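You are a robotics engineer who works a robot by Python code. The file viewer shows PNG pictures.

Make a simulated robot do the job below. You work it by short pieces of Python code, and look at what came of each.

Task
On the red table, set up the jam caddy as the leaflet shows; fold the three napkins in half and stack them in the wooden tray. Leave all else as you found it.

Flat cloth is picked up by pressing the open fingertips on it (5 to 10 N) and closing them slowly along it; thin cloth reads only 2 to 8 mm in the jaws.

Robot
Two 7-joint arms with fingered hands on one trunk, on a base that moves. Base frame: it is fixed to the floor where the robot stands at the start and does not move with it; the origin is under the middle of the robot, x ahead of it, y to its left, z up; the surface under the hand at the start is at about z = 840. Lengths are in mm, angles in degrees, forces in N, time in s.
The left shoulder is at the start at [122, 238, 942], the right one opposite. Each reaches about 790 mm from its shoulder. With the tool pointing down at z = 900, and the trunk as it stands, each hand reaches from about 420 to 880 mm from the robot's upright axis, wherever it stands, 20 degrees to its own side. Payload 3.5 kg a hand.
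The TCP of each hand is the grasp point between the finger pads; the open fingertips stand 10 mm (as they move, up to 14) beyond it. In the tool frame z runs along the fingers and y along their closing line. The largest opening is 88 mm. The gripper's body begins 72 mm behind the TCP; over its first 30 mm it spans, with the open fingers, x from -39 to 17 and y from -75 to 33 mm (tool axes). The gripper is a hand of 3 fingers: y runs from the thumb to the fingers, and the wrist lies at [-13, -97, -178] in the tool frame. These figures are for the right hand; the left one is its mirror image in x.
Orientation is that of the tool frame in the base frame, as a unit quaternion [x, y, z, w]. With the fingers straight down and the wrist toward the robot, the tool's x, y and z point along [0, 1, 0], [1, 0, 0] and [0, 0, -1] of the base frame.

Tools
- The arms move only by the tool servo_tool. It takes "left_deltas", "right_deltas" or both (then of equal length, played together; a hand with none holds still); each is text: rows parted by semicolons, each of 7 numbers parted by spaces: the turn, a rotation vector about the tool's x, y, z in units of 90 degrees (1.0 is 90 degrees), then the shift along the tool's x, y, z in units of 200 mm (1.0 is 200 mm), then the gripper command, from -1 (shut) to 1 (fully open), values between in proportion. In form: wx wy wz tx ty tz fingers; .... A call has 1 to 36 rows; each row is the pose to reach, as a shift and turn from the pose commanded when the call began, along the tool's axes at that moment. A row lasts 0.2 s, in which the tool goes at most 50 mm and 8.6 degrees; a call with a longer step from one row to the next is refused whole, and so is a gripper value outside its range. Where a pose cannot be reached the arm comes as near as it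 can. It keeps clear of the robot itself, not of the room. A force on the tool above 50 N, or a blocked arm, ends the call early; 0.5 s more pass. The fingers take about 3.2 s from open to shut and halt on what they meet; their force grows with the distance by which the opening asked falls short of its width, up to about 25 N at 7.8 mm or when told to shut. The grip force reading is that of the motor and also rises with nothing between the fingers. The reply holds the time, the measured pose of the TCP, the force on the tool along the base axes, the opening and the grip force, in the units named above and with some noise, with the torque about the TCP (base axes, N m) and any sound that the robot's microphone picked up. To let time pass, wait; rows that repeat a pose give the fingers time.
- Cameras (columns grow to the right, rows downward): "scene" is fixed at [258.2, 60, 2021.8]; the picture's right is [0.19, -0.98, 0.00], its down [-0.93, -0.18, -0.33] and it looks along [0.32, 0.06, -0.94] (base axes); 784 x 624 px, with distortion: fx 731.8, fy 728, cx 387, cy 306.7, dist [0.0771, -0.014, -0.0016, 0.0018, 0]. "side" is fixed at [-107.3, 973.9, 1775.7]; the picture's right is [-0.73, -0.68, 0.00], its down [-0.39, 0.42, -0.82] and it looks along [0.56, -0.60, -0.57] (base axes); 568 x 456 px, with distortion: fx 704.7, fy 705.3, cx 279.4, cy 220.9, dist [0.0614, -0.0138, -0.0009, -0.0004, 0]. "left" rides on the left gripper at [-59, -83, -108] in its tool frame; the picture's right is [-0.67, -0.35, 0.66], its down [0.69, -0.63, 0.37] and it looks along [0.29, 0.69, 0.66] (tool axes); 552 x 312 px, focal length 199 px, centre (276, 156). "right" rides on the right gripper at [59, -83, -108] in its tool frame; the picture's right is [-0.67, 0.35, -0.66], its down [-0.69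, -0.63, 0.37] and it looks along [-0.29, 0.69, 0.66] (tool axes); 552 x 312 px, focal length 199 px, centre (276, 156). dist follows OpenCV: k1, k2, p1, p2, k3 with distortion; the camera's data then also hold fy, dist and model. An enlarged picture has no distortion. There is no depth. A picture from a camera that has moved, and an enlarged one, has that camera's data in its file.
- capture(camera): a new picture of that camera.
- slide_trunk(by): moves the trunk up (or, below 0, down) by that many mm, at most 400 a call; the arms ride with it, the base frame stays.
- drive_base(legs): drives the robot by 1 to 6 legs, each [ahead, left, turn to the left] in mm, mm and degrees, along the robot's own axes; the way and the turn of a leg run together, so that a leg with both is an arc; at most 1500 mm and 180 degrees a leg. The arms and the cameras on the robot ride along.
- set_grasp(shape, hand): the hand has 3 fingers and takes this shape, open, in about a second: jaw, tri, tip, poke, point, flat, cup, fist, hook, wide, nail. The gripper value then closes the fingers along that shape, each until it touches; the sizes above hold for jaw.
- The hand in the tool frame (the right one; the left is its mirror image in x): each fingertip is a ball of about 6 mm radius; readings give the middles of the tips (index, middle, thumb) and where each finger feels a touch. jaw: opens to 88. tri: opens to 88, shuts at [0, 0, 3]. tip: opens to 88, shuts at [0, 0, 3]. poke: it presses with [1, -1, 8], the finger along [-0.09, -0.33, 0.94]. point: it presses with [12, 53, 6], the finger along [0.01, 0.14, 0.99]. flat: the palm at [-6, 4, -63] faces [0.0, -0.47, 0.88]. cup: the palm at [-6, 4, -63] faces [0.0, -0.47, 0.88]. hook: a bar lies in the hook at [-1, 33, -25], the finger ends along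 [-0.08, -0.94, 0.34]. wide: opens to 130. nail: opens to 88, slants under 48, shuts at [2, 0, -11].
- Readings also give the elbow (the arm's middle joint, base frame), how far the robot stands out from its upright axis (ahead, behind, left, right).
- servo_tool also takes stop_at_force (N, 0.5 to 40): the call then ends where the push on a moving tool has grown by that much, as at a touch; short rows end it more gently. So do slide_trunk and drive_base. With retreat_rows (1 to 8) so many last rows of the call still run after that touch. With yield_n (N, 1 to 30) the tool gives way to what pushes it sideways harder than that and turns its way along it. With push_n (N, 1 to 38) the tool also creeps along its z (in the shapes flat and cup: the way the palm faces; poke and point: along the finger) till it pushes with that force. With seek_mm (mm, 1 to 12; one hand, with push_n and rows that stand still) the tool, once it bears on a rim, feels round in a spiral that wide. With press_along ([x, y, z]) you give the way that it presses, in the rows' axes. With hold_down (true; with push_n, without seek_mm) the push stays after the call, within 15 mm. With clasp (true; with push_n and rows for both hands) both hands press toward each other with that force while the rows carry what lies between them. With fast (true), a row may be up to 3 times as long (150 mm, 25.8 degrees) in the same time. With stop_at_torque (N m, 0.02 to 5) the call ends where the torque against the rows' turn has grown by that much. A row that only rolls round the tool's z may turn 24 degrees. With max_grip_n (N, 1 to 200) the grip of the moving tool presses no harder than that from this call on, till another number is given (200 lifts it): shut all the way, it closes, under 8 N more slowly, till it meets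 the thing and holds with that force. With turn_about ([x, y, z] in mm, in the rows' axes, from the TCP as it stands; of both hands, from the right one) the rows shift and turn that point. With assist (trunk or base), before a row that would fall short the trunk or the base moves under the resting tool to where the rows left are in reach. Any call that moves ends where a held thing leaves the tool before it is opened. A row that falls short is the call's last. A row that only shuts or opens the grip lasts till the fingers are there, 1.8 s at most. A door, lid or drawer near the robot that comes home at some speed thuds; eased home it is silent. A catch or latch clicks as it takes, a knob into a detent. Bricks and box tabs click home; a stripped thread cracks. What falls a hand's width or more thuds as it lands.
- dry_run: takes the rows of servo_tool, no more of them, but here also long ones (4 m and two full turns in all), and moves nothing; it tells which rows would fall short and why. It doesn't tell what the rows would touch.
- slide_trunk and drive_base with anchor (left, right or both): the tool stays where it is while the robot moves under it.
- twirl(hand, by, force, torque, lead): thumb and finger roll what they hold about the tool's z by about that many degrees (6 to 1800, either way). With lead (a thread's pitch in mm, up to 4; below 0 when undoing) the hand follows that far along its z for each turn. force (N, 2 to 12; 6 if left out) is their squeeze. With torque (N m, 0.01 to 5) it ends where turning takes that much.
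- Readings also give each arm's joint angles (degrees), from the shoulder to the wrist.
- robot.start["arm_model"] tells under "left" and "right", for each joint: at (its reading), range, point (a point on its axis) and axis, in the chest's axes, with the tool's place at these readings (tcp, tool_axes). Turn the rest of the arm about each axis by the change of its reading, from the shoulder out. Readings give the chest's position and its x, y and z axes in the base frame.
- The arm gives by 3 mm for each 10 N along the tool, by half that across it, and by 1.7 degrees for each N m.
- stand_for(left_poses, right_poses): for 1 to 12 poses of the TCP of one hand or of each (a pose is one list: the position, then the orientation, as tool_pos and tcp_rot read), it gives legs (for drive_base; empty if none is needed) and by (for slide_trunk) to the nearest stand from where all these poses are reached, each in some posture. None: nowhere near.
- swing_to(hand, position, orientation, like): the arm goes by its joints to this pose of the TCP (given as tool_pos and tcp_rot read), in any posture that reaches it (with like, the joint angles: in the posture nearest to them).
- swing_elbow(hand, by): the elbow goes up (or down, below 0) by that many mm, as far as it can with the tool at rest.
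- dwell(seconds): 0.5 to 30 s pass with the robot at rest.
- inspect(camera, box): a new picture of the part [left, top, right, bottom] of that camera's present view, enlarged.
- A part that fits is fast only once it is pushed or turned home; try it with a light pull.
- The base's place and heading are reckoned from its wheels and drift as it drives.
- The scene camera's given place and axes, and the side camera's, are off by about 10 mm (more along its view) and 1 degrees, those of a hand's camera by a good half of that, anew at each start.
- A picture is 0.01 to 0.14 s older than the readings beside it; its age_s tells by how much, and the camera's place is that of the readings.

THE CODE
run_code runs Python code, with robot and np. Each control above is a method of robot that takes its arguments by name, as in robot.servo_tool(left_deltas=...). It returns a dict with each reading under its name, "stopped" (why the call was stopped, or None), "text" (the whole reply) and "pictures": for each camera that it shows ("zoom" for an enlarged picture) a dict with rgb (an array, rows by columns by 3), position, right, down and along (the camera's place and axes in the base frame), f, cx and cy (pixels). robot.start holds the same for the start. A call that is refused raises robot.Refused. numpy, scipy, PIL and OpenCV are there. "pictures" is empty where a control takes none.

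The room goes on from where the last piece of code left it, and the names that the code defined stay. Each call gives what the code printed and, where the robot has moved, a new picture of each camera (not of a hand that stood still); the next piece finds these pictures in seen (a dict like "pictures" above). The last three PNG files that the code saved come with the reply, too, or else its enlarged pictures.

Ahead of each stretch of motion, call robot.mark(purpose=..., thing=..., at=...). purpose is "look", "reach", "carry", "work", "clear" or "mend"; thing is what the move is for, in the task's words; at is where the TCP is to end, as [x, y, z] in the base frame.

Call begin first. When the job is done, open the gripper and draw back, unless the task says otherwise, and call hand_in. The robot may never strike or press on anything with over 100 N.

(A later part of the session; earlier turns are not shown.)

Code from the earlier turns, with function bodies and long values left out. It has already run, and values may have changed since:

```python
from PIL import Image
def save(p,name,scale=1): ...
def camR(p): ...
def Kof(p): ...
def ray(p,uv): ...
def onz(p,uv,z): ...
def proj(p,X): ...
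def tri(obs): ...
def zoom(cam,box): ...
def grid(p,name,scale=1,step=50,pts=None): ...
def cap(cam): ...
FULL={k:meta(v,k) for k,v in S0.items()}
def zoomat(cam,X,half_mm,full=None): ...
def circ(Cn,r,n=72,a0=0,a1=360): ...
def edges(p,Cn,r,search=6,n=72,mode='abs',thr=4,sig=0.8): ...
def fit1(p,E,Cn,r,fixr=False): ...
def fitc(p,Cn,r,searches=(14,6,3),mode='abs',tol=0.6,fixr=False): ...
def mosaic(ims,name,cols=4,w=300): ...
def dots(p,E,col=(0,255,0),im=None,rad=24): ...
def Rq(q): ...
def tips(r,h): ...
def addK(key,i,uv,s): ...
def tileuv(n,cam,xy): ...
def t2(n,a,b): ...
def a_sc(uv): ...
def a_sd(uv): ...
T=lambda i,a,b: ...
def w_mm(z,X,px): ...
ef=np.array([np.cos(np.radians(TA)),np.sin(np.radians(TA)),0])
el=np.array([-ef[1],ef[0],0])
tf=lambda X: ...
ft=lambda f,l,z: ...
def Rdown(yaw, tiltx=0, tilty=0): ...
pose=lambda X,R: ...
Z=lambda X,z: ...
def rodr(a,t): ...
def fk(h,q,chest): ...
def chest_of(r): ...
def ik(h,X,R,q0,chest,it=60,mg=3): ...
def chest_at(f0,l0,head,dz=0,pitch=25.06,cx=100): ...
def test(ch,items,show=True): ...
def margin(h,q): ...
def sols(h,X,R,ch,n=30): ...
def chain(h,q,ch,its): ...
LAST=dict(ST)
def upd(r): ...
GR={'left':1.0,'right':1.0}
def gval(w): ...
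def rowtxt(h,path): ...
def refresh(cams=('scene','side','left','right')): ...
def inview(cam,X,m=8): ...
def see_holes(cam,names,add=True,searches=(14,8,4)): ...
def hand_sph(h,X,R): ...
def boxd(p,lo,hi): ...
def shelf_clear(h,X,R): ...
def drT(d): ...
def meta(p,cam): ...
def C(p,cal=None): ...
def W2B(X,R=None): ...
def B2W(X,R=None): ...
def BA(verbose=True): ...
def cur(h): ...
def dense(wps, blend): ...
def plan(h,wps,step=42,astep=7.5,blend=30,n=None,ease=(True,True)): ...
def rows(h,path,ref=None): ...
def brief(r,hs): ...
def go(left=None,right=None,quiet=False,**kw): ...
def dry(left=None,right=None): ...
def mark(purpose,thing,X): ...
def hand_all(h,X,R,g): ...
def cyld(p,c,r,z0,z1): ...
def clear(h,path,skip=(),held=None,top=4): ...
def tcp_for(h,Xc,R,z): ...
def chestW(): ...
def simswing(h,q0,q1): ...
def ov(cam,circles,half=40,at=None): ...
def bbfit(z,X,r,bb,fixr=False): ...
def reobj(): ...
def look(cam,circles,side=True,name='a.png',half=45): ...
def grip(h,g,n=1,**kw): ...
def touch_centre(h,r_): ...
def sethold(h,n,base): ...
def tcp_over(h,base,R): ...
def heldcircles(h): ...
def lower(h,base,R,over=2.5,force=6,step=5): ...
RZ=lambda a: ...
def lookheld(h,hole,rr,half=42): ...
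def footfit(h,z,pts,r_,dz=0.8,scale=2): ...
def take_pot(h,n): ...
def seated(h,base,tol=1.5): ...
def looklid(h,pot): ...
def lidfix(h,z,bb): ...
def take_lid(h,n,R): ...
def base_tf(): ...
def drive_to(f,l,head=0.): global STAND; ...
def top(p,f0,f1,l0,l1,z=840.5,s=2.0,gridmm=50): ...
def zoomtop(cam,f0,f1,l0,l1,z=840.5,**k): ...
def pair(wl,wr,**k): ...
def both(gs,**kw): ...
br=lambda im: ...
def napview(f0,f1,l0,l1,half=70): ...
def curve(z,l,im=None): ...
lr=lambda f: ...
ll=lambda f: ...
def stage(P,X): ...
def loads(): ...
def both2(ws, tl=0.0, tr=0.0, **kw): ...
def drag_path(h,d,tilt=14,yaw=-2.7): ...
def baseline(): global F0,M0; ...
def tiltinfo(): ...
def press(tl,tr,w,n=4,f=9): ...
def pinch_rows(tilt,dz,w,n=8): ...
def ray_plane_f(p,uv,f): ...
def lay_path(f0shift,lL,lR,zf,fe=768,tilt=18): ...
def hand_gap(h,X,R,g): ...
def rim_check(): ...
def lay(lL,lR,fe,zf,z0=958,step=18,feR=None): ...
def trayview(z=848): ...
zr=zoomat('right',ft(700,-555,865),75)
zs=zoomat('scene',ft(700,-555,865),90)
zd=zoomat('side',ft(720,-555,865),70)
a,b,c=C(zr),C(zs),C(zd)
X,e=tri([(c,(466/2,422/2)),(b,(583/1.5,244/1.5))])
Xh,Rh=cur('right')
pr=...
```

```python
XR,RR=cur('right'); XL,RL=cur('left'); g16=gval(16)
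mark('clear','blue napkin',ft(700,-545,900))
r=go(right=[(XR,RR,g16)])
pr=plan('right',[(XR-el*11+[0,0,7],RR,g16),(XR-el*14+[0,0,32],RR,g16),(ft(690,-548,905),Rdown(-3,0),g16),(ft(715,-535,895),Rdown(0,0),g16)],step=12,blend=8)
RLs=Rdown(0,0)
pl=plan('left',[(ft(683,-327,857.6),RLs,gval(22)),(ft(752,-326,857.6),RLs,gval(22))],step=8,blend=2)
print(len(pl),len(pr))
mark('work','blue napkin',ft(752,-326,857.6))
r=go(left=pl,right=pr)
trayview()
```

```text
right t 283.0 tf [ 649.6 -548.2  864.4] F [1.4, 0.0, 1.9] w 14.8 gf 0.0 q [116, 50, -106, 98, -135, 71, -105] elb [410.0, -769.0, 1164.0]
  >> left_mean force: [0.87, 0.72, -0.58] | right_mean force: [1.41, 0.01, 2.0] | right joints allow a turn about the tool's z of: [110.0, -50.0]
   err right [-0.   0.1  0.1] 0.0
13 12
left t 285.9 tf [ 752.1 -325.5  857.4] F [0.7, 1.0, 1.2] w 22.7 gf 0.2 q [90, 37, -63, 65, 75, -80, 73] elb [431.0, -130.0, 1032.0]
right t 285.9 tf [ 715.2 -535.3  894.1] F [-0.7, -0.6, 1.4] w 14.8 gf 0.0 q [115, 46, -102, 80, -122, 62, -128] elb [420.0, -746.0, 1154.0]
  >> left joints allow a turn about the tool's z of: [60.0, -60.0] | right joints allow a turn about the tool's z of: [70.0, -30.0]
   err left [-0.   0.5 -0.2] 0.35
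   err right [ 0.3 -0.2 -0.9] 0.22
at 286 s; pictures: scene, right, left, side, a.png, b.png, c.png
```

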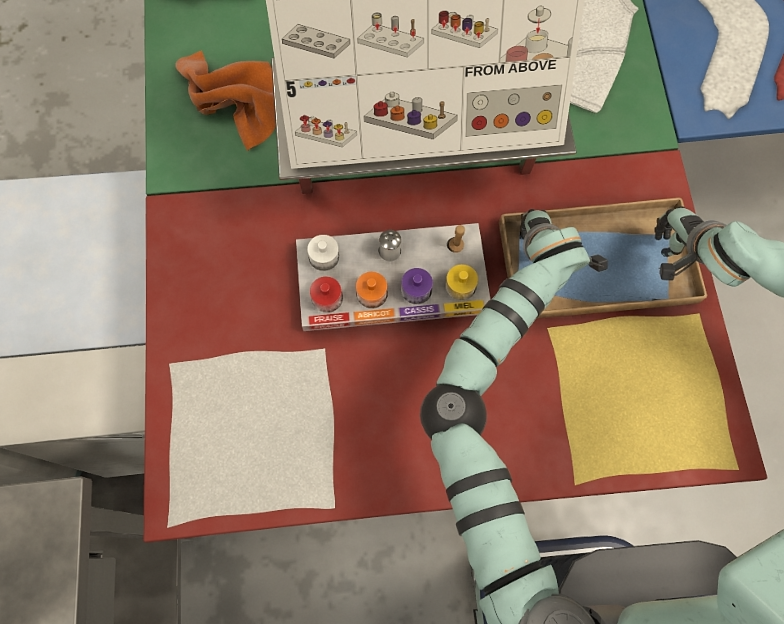

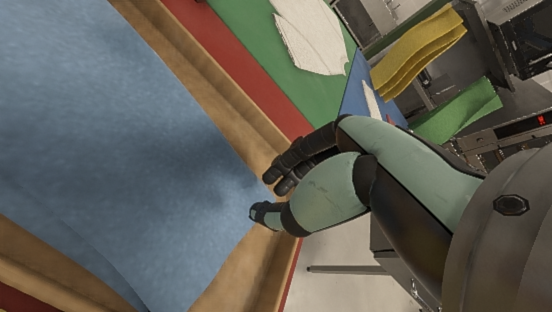

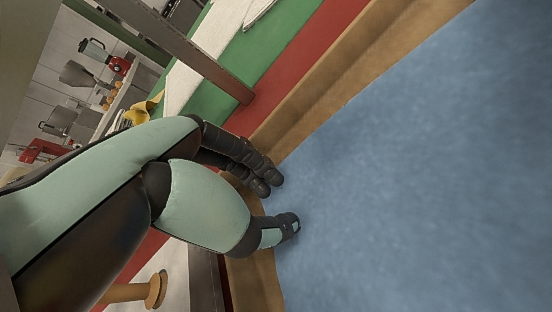

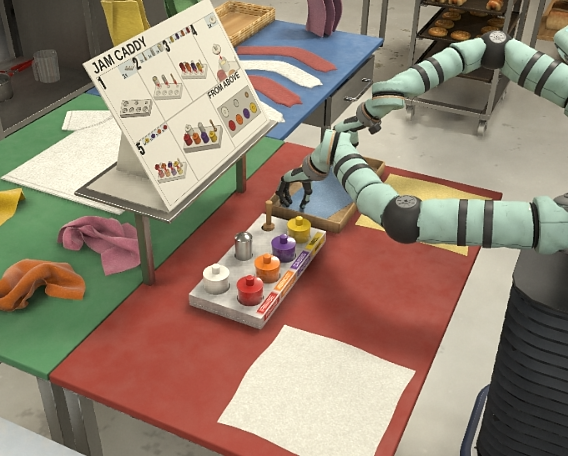

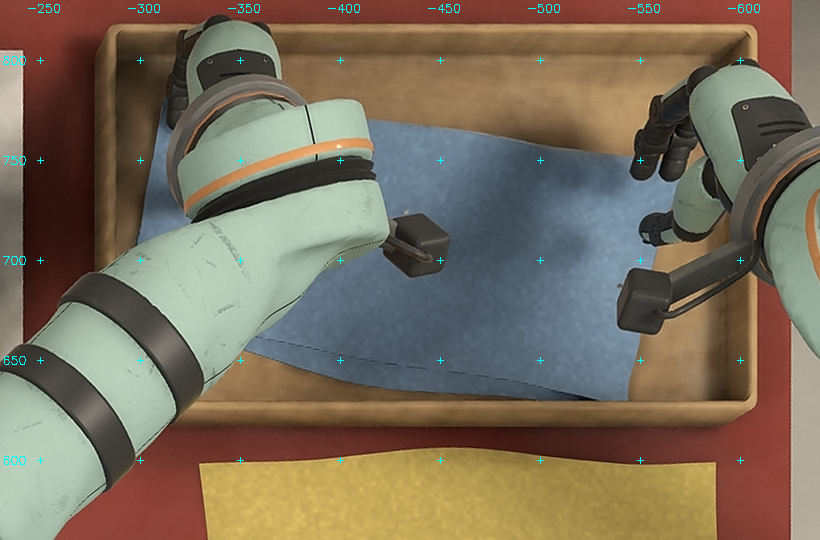

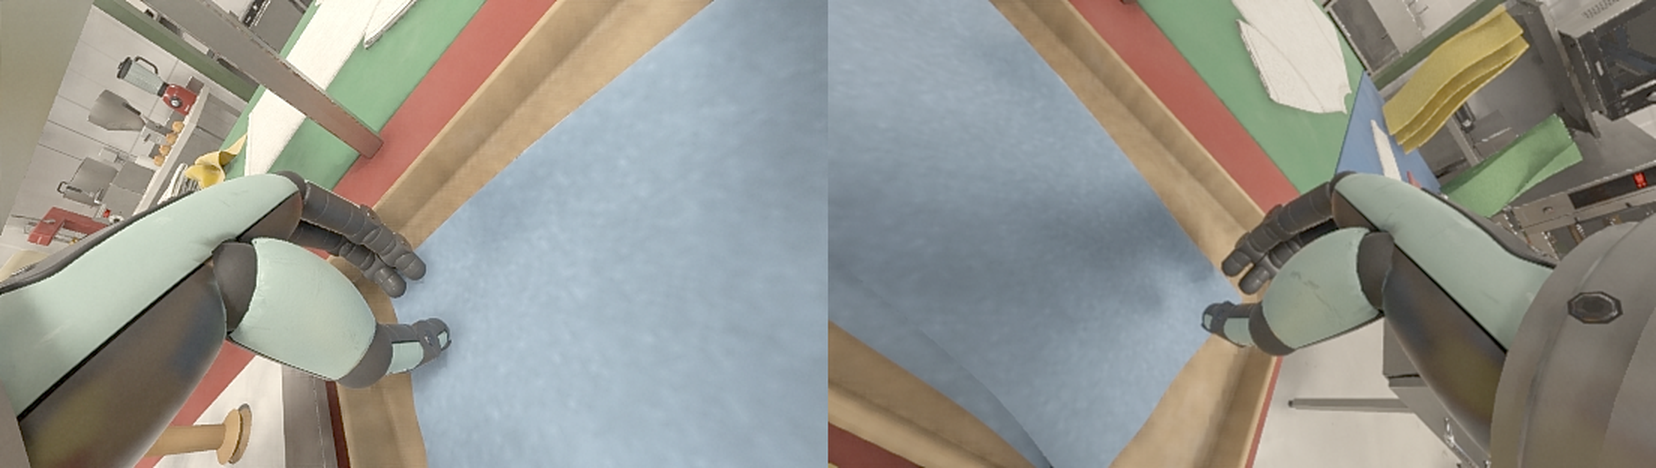

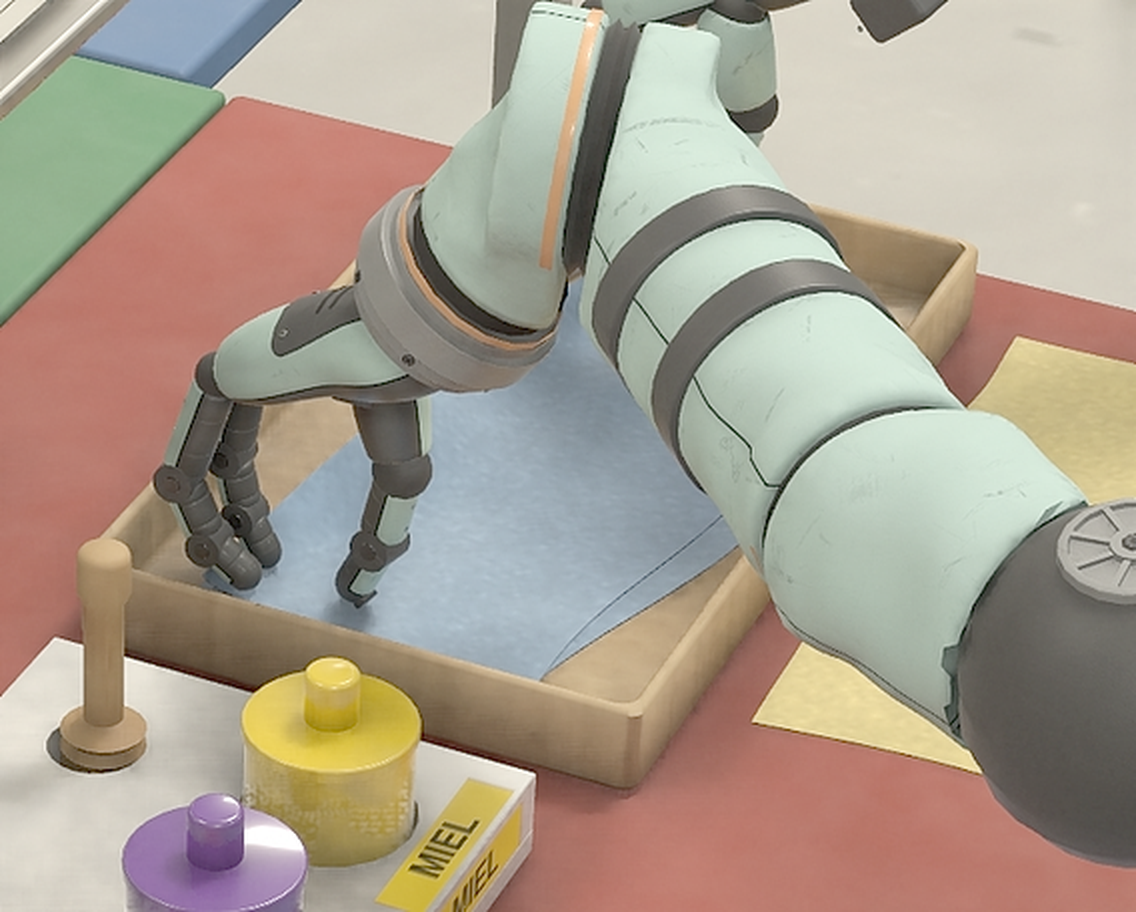

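```python
XL,RL=cur('left'); A=ft(722,-531,855.3); R0_=Rdown(-3,0); W0=28
YL=ft(469,-357,850.3); YR=ft(469.6,-573.5,850.3)
mark('work','blue napkin',A+ef*25)
pl=plan('left',[(Z(XL,885)-ef*4,RL,gval(22)),(ft(680,-335,915),Rdown(0,0),gval(W0)),(ft(560,-350,910),Rdown(0,0),gval(W0)),(Z(YL,885),Rdown(0,0),gval(W0))],step=30,blend=20)
pr=plan('right',[(Z(A,875),R0_,g16),(Z(A,857.5),R0_,g16)],step=12,blend=5)
pr+=[(Z(A,854.6),R0_,g16)]*2
pr+=[(Z(A,854.6)+(ef*25-el*2)*a,Rdown(-3+6*a,0),g16) for a in (0.1,0.28,0.5,0.72,0.9,1.0)]
print(len(pl),len(pr))
r=go(left=pl,right=pr)
trayview()
```

```text
14 14
left t 289.1 tf [ 468.9 -356.7  884.1] F [1.1, 1.6, -0.4] w 28.4 gf 0.1 q [97, 54, -75, 136, 92, -116, 142] elb [407.0, -61.0, 1088.0]
right t 289.1 tf [ 746.7 -532.6  855.3] F [-0.6, 0.5, 0.0] w 15.8 gf 0.1 q [109, 40, -101, 67, -118, 56, -135] elb [433.0, -726.0, 1117.0]
  >> left joints allow a turn about the tool's z of: [160.0, -20.0] | right joints allow a turn about the tool's z of: [60.0, -20.0]
   err left [-0.1  0.2 -0.9] 0.36
   err right [-0.4  0.3  0.7] 0.03
at 289 s; pictures: scene, right, left, side, a.png, b.png, c.png
```

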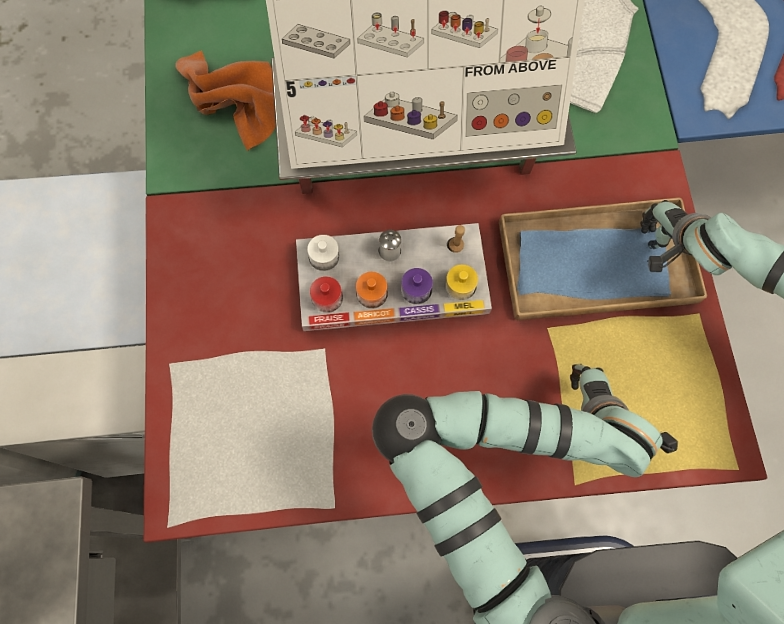

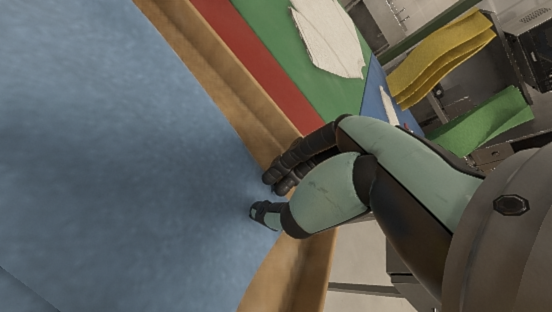

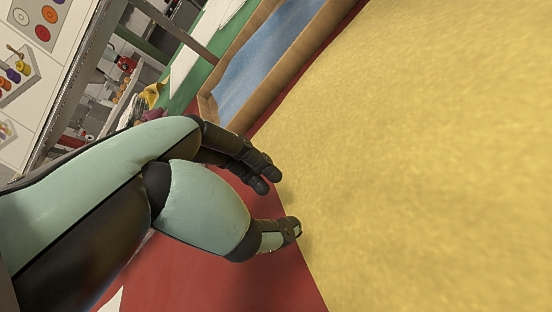

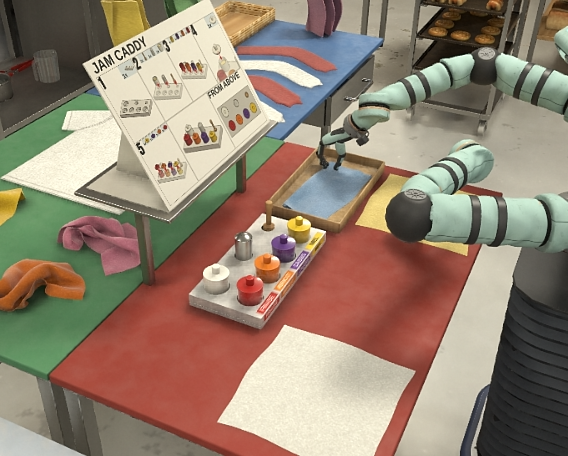

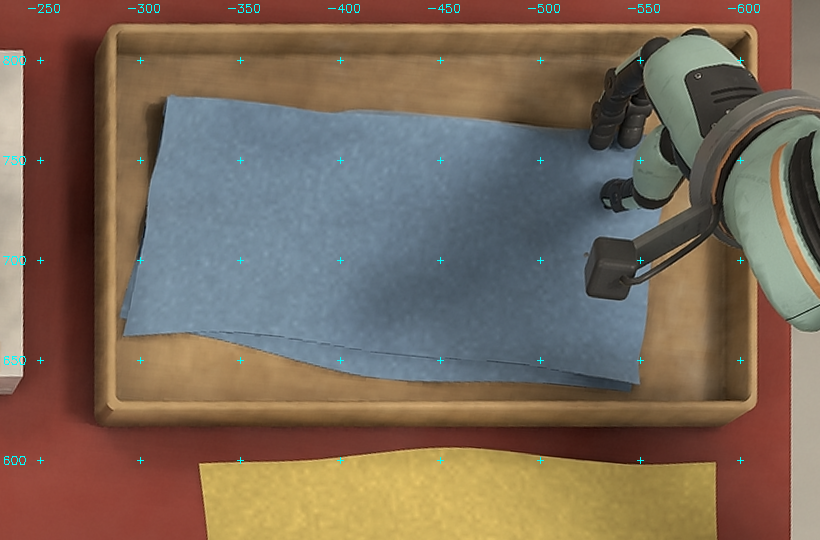

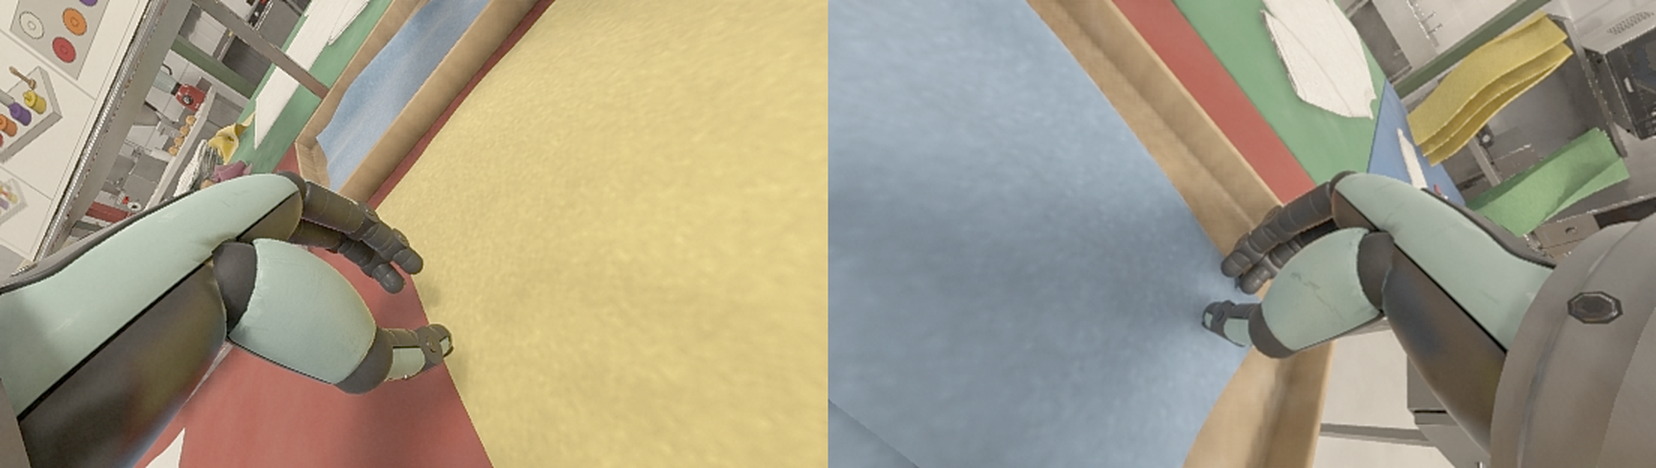

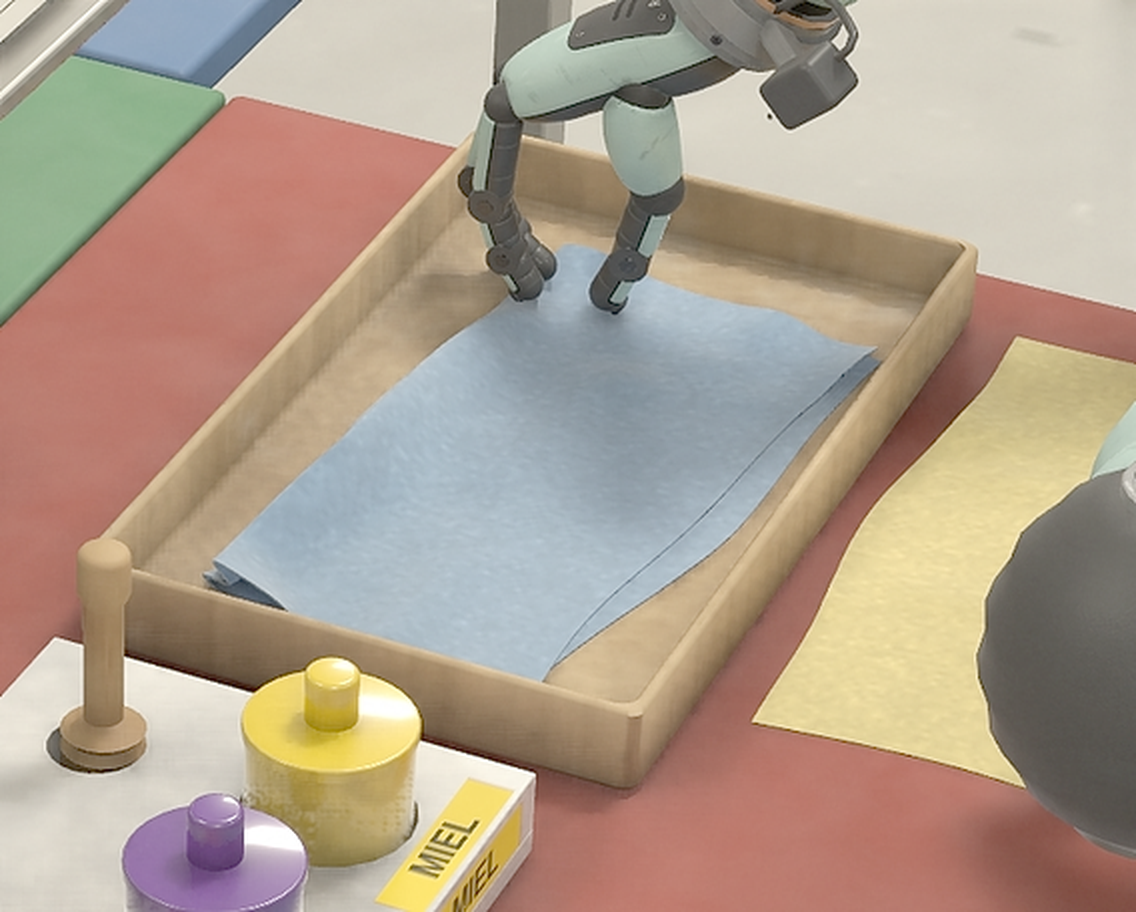

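```python
XR,RR=cur('right'); mark('reach','yellow napkin',YR)
pr=plan('right',[(Z(XR,885)-ef*4,RR,g16),(ft(680,-545,915),Rdown(0,0),gval(W0)),(ft(560,-565,910),Rdown(0,0),gval(W0)),(Z(YR,885),Rdown(0,0),gval(W0))],step=32,blend=20)
if dry(right=pr):
    r=go(right=pr)
refresh()
a=br(top(C(FULL['left']),380,640,-460,-300,840.5,s=3)); b=br(top(C(FULL['right']),380,640,-620,-460,840.5,s=3))
Image.fromarray(np.hstack([a,b])).save('a.png')
Image.fromarray(zoomtop('scene',310,640,-630,-300,s=2.4)).save('b.png')
```

```text
dry 13 every row is in reach
right t 292.1 tf [ 470.  -574.1  884.7] F [1.2, 0.8, 1.0] w 28.1 gf 0.1 q [123, 69, -108, 142, -150, 83, -94] elb [354.0, -842.0, 1197.0]
  >> right joints allow a turn about the tool's z of: [320.0, -50.0]
   err right [ 0.6 -0.5 -0.3] 0.15
at 292 s; pictures: scene, right, side, a.png, b.png
```

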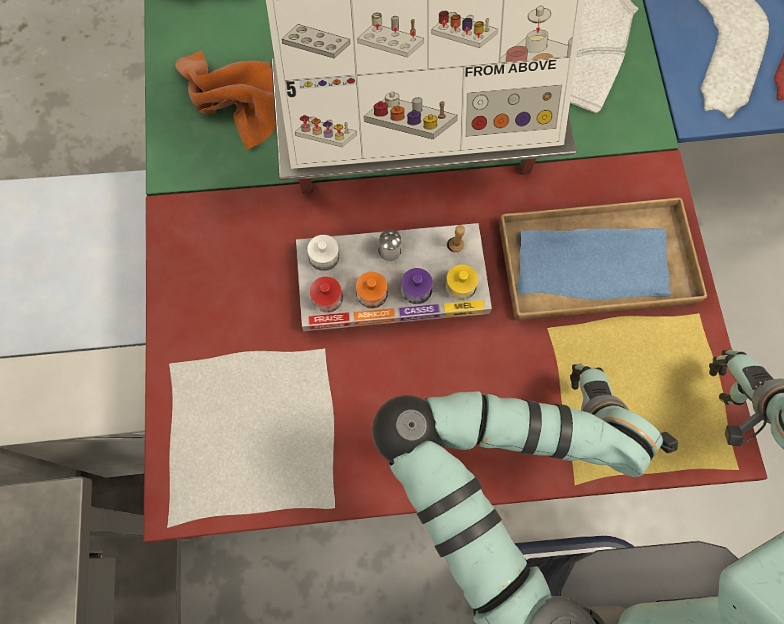

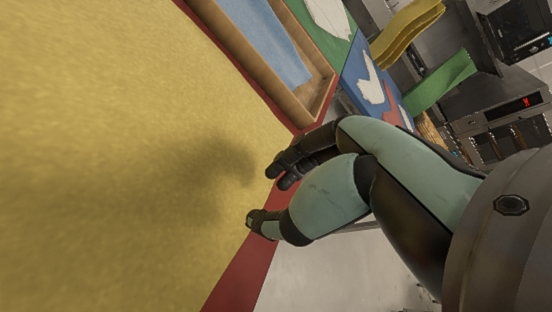

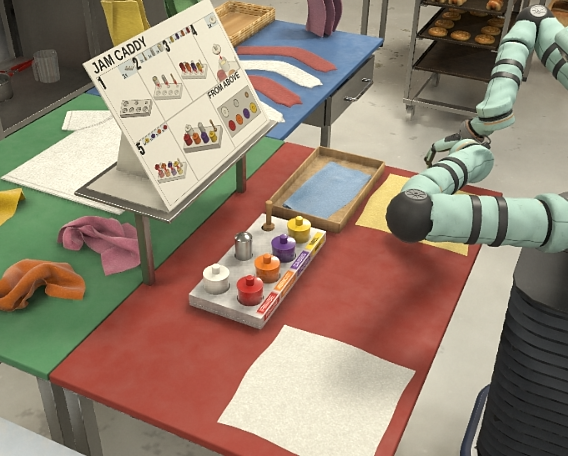

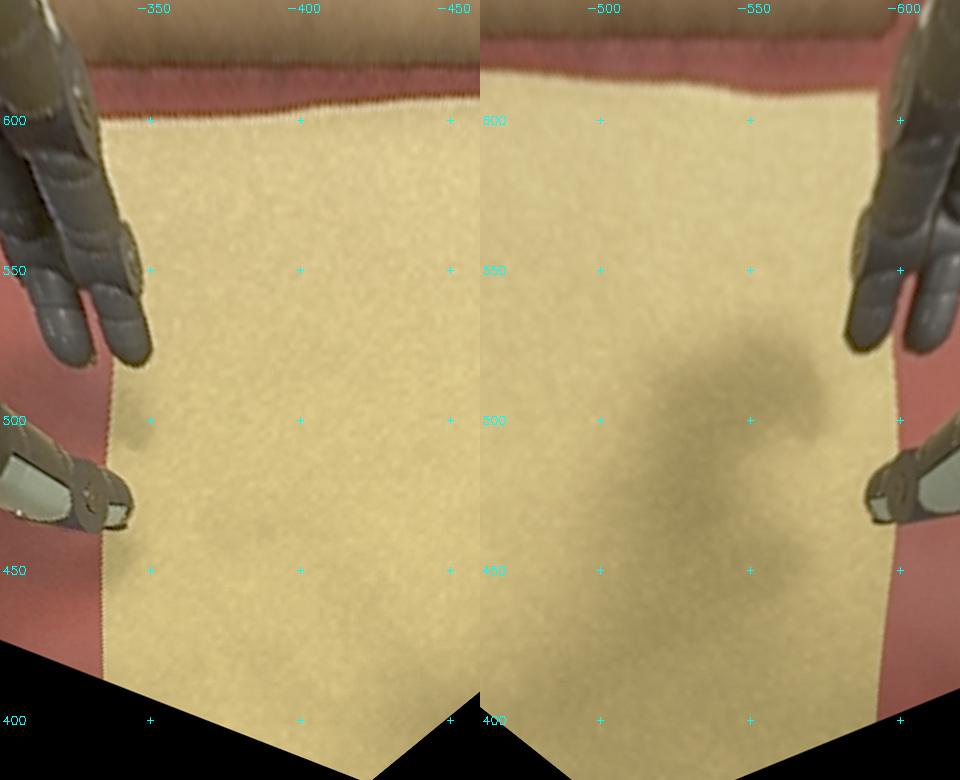

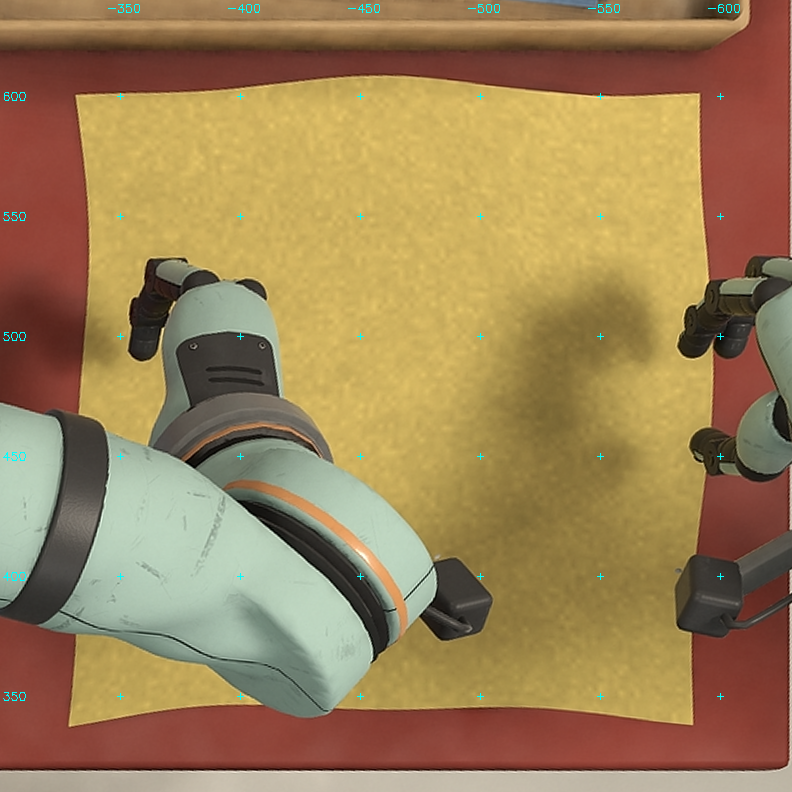

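```python
def press_pinch(PL_,PR_,w0,tilt=0.3,f=9.5,wend=4):
    Rn=Rdown(0,tilt); g0=gval(w0)
    zs=(872,861,854.5,851.5,850.3,850.3,850.3,850.3)
    pl=plan('left',[(Z(PL_,855),Rn,g0)],step=13,ease=(True,False)); pr=plan('right',[(Z(PR_,855),Rn,g0)],n=len(pl),ease=(True,False))
    go(left=pl,right=pr,quiet=True); baseline()
    go(left=[(Z(PL_,z),Rn,g0) for z in (852,850.3,850,850,850)],right=[(Z(PR_,z),Rn,g0) for z in (852,850.3,850,850,850)],push_n=f)
    tiltinfo(); loads()
def close2(wend=4,dz=1.0,n=7):
    t=pinch_rows(0.,dz,wend,n)
    r=upd(robot.servo_tool(left_deltas=t,right_deltas=t)); GR['left']=GR['right']=gval(wend)
    brief(r,['left','right']); tiltinfo(); print(LAST['left_fingertips'],LAST['right_fingertips'])
YL=ft(471.5,-357,850.3); YR=ft(470.5,-574.5,850.3)
mark('reach','yellow napkin',YL)
press_pinch(YL,YR,W0)
close2()
napview(310,640,-640,-290,38)
```

```text
{'left': array([-0.1,  0.2,  0.1]), 'right': array([-0.1,  0.2, -0.1])} [[-4.8, 20.0, 3.1], [9.5, 19.5, 3.0], [-0.2, -20.7, 2.2]] [[4.7, 20.6, 3.2], [-9.1, 19.9, 3.3], [0.2, -21.1, 2.1]]
left t 294.7 tf [ 470.9 -357.3  850.3] F [0.1, 2.3, 11.6] w 26.6 gf 0.0 q [91, 52, -77, 135, 85, -114, 141] elb [407.0, -61.0, 1060.0]
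right t 294.7 tf [ 470.4 -574.5  849.5] F [1.6, -0.6, 11.3] w 28.8 gf 0.1 q [117, 65, -111, 141, -158, 83, -90] elb [371.0, -836.0, 1174.0]
  >> left_mean force: [0.11, 2.59, 11.25] | right_mean force: [1.75, -0.55, 9.24] | left joints allow a turn about the tool's z of: [180.0, -20.0] | right joints allow a turn about the tool's z of: [320.0, -60.0]
   err left [-0.5 -0.5  0.3] 0.35
   err right [-0.1  0.  -0.5] 0.51
left tilt 0.44 roll -0.18 tip z [847.1 846.6 848. ] F [ 0.8  2.2 11.6] M [-0.03, 0.1, -0.18]
right tilt -0.18 roll 0.14 tip z [846.4 846.2 847.2] F [ 1.4 -1.  11.3] M [-0.01, 0.2, 0.05]
left dF [-0.6  2.1 10.6] dM [-0.02, -0.13, -0.3] centre of push ahead of TCP 12.3
right dF [ 1.7 -1.   9.3] dM [0.07, -0.02, 0.14] centre of push ahead of TCP 2.2
left t 296.8 tf [ 472.6 -357.3  849.4] F [0.2, 0.5, -0.3] w 7.6 gf 11.8 q [91, 52, -77, 135, 84, -114, 142] elb [407.0, -61.0, 1059.0]
right t 296.8 tf [ 471.6 -574.   848.9] F [0.0, 0.9, 2.4] w 11.5 gf 10.1 q [117, 65, -111, 141, -158, 83, -90] elb [371.0, -836.0, 1175.0]
STOPPED stopped in row 3 (left hand): the held thing left the tool; the commanded pose is now the measured one
  >> left joints allow a turn about the tool's z of: [180.0, -20.0] | right joints allow a turn about the tool's z of: [320.0, -60.0] | stopped in row 3 (left hand): the held thing left the tool; the commanded pose is now the measured one
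left tilt -0.11 roll -0.34 tip z [848.4 847.4 850.6] F [ 0.3  0.4 -0.3] M [0.05, 0.04, -0.2]
right tilt -0.02 roll 0.16 tip z [847.9 846.5 849. ] F [0.3 0.9 2.4] M [0.01, -0.0, -0.07]
[[-5.0, 8.9, 1.0], [9.0, 4.8, 2.0], [-0.5, 0.6, -1.2]] [[5.4, 3.9, 1.0], [-10.6, 12.1, 2.4], [1.0, -6.2, -0.1]]
at 297 s; pictures: scene, right, left, side, a.png, b.png
```

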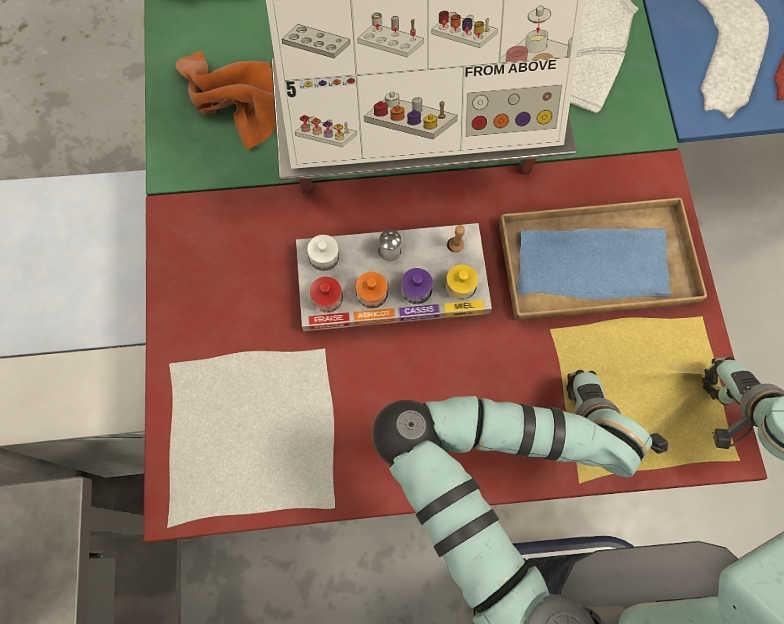

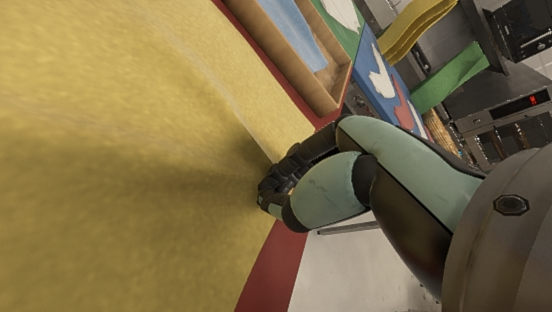

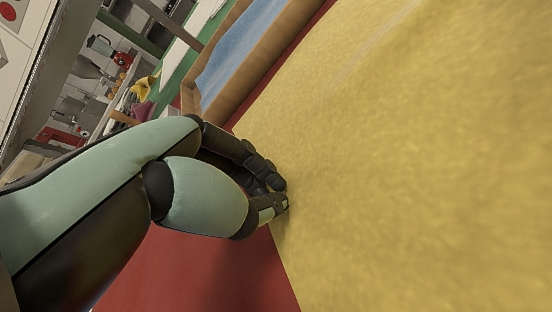

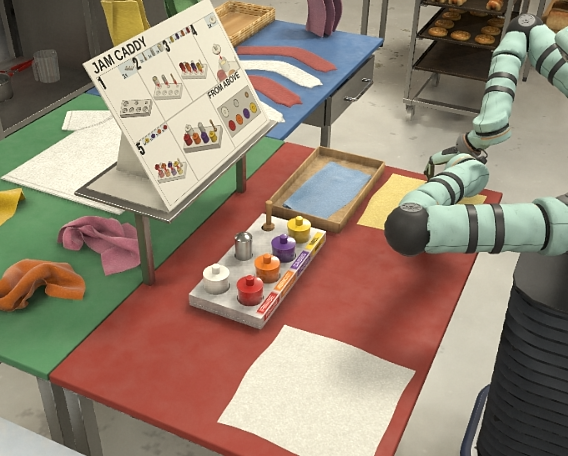

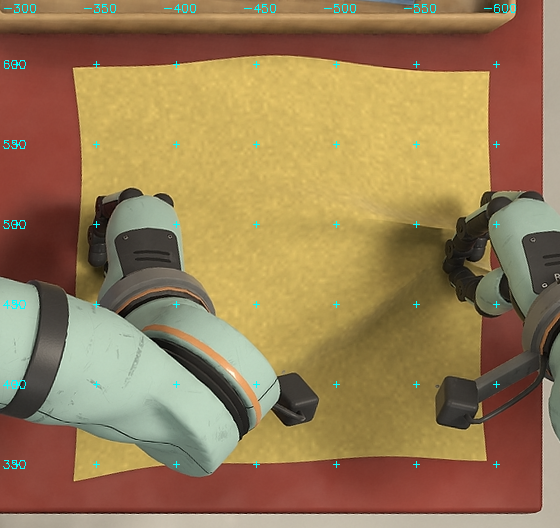

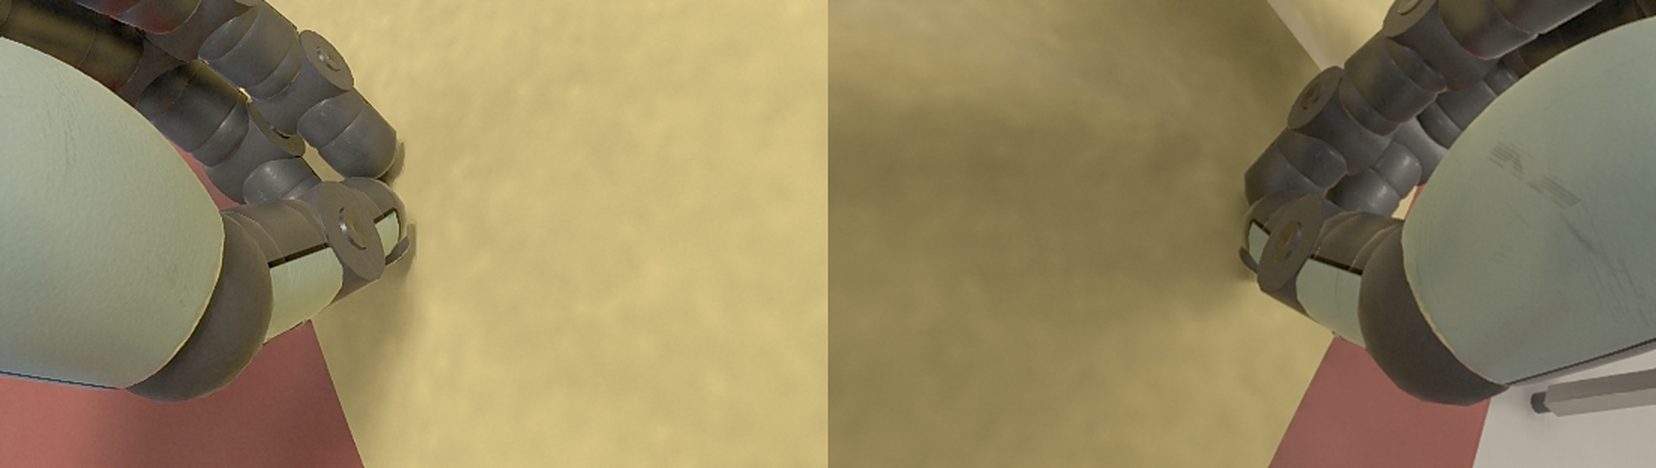

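```python
XL,RL=cur('left'); XR,RR=cur('right'); W0=44; g0=gval(W0)
YL=ft(470.5,-360,850.3); YR=ft(470.5,-576,850.3)
mark('mend','yellow napkin',YL)
Rt=Rdown(0,-3)
r=go(left=[(Z(XL,855),RL,GR['left']),(Z(YL,856),Rdown(0,0.3),g0),(Z(YL,856),Rdown(0,0.3),g0),(Z(YL,856),Rdown(0,0.3),g0)],right=[(Z(XR,850),Rt,GR['right']),(Z(XR,850),Rt,g0),(Z(XR,850),Rt,g0),(Z(XR,850),Rt,g0)],max_grip_n=200)
tiltinfo(); print(LAST['left_fingertips'],LAST['right_fingertips'])
napview(310,640,-640,-290,50)
```

```text
left t 298.5 tf [ 470.2 -359.7  856.4] F [2.0, 3.5, -1.5] w 42.5 gf 0.0 q [93, 51, -77, 135, 87, -115, 142] elb [410.0, -65.0, 1067.0]
right t 298.5 tf [ 471.7 -574.2  850.9] F [3.3, 2.3, 4.2] w 42.1 gf 0.0 q [118, 65, -112, 143, -163, 86, -88] elb [373.0, -832.0, 1175.0]
  >> left_mean force: [2.0, 3.39, -1.41] | right_mean force: [2.46, 1.91, 3.07] | left joints allow a turn about the tool's z of: [170.0, -20.0] | right joints allow a turn about the tool's z of: [320.0, -60.0]
   err left [-0.3  0.2  0.4] 0.47
   err right [ 0.2 -0.2  0.9] 0.26
left tilt 0.52 roll 0.33 tip z [852.8 853.5 854.8] F [ 2.9  2.8 -1.5] M [-0.1, 0.22, -0.34]
right tilt -2.84 roll -0.18 tip z [849.1 849.3 847.5] F [3.8 1.2 4.2] M [-0.08, 0.15, -0.24]
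[[-5.3, 27.8, 3.3], [9.3, 28.1, 2.7], [0.1, -27.9, 1.9]] [[4.9, 28.5, 3.2], [-9.5, 28.4, 3.0], [-0.1, -28.2, 2.0]]
at 299 s; pictures: scene, right, left, side, a.png, b.png
```

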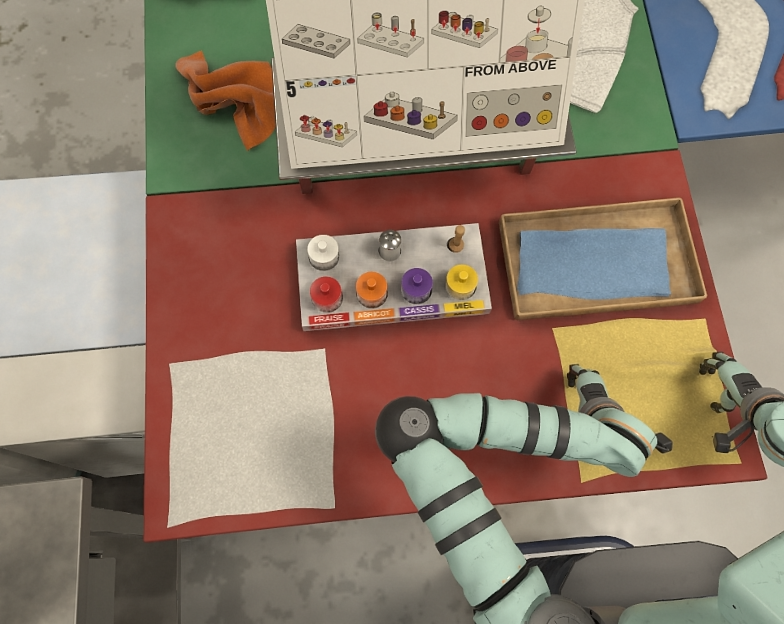

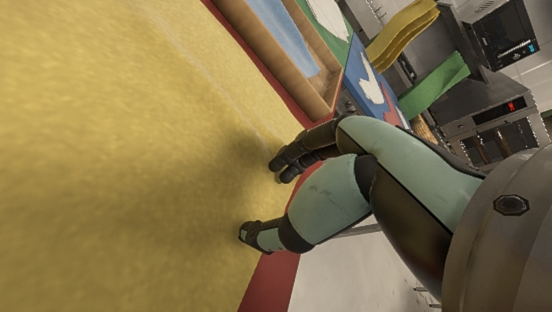

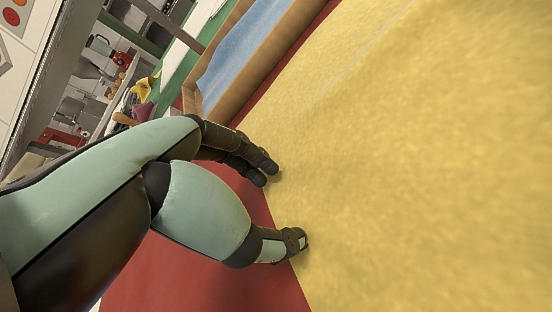

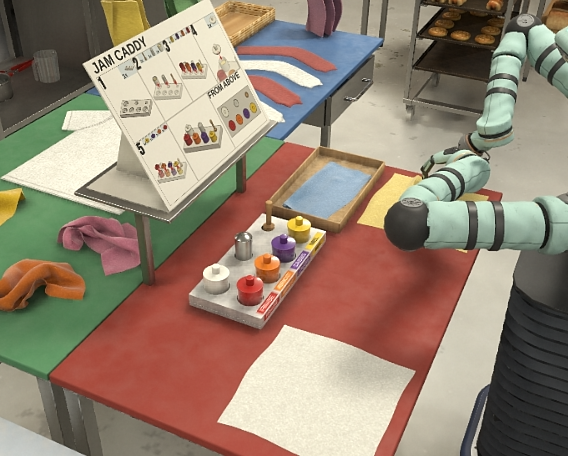

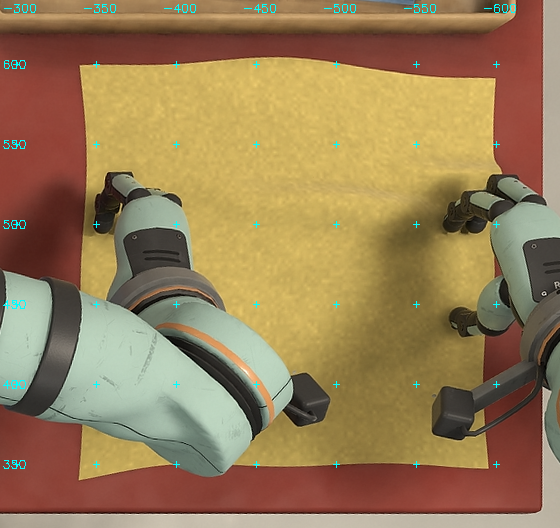

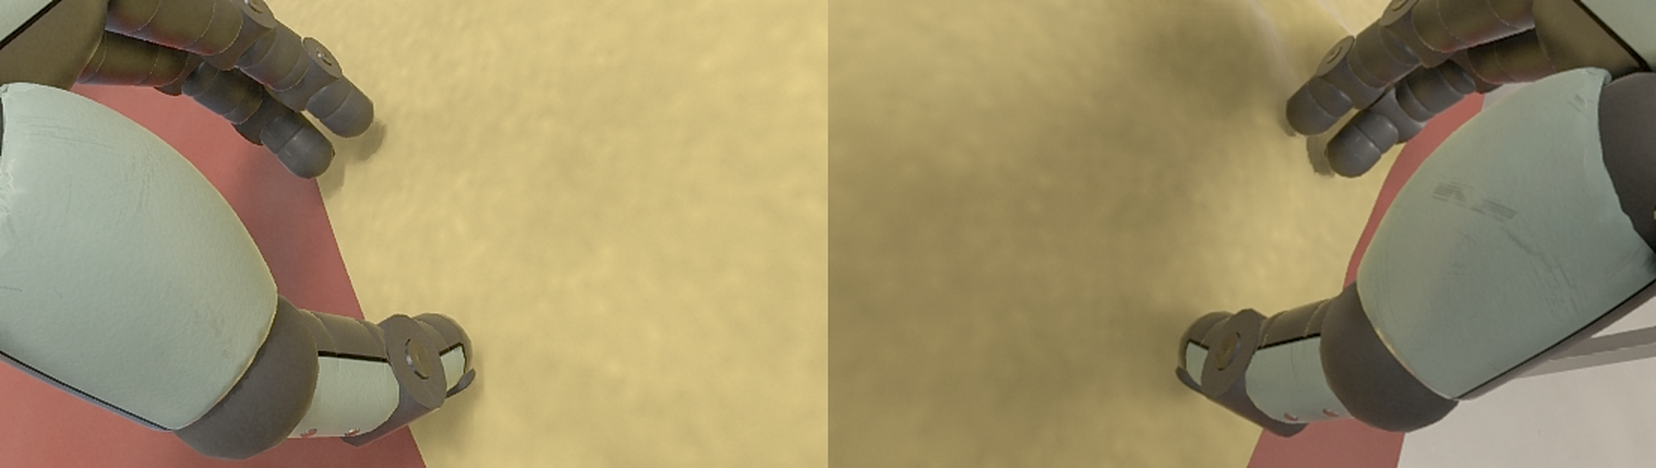

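```python
XL,RL=cur('left'); XR,RR=cur('right'); Rn=Rdown(0,0.3)
YL=ft(473.5,-364,850.3); YR=ft(479.5,-576,850.3)
r=go(left=[(Z(YL,856),Rn,g0),(Z(YL,855),Rn,g0),(Z(YL,854),Rn,g0)],right=[(Z(XR,856),Rn,g0),(Z(YR,856),Rn,g0),(Z(YR,854),Rn,g0)],quiet=True)
baseline(); brief(r,['left','right'])
r=go(left=[(Z(YL,z),Rn,g0) for z in (851.5,850,849.5,849.5,849.5)],right=[(Z(YR,z),Rn,g0) for z in (851.5,850,849.5,849.5,849.5)],push_n=7)
tiltinfo(); loads(); print(LAST['left_fingertips'],LAST['right_fingertips'])
```

```text
{'left': array([-0.1,  0.1, -0.2]), 'right': array([0. , 0. , 0.1])} [[-5.3, 27.8, 3.3], [9.3, 28.1, 2.7], [0.1, -27.9, 1.9]] [[4.9, 28.5, 3.2], [-9.5, 28.4, 3.0], [0.4, -28.7, 1.5]]
left t 300.6 tf [ 474.1 -363.8  853.4] F [-0.2, 2.0, 0.4] w 42.8 gf 0.1 q [92, 51, -77, 134, 85, -114, 141] elb [411.0, -67.0, 1062.0]
right t 300.6 tf [ 478.6 -574.9  852.1] F [0.4, -0.6, -0.1] w 44.3 gf 0.1 q [118, 66, -110, 140, -156, 82, -91] elb [368.0, -837.0, 1176.0]
  >> left joints allow a turn about the tool's z of: [170.0, -20.0] | right joints allow a turn about the tool's z of: [320.0, -60.0]
left t 302.1 tf [ 473.5 -363.8  850.1] F [1.8, -0.1, 7.3] w 43.6 gf 0.1 q [92, 50, -78, 134, 85, -115, 141] elb [411.0, -69.0, 1060.0]
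right t 302.1 tf [ 480.1 -575.7  849.5] F [0.1, 2.1, 7.9] w 43.9 gf 0.1 q [117, 66, -110, 139, -156, 82, -91] elb [369.0, -838.0, 1173.0]
  >> left_mean force: [1.67, 0.48, 8.8] | right_mean force: [0.22, 0.98, 9.5] | left joints allow a turn about the tool's z of: [170.0, -20.0] | right joints allow a turn about the tool's z of: [320.0, -60.0]
   err left [-0.1  0.2  0.6] 0.39
   err right [0.5 0.4 0. ] 0.29
left tilt -0.02 roll 0.16 tip z [846.8 847.4 848.2] F [ 1.7 -0.6  7.3] M [0.15, -0.02, 0.04]
right tilt 0.07 roll 0.09 tip z [846.3 846.5 848. ] F [0.7 2.  7.9] M [-0.03, -0.0, -0.04]
left dF [ 1.3 -2.6  6.9] dM [0.26, -0.11, 0.25] centre of push ahead of TCP 16.1
right dF [0.5 2.7 8. ] dM [-0.06, 0.01, -0.13] centre of push ahead of TCP -1.0
[[-5.3, 27.8, 3.3], [9.3, 28.1, 2.7], [-0.4, -28.2, 1.9]] [[4.9, 28.5, 3.2], [-9.5, 28.4, 3.0], [0.4, -28.7, 1.5]]
at 302 s; pictures: scene, right, left, side
```

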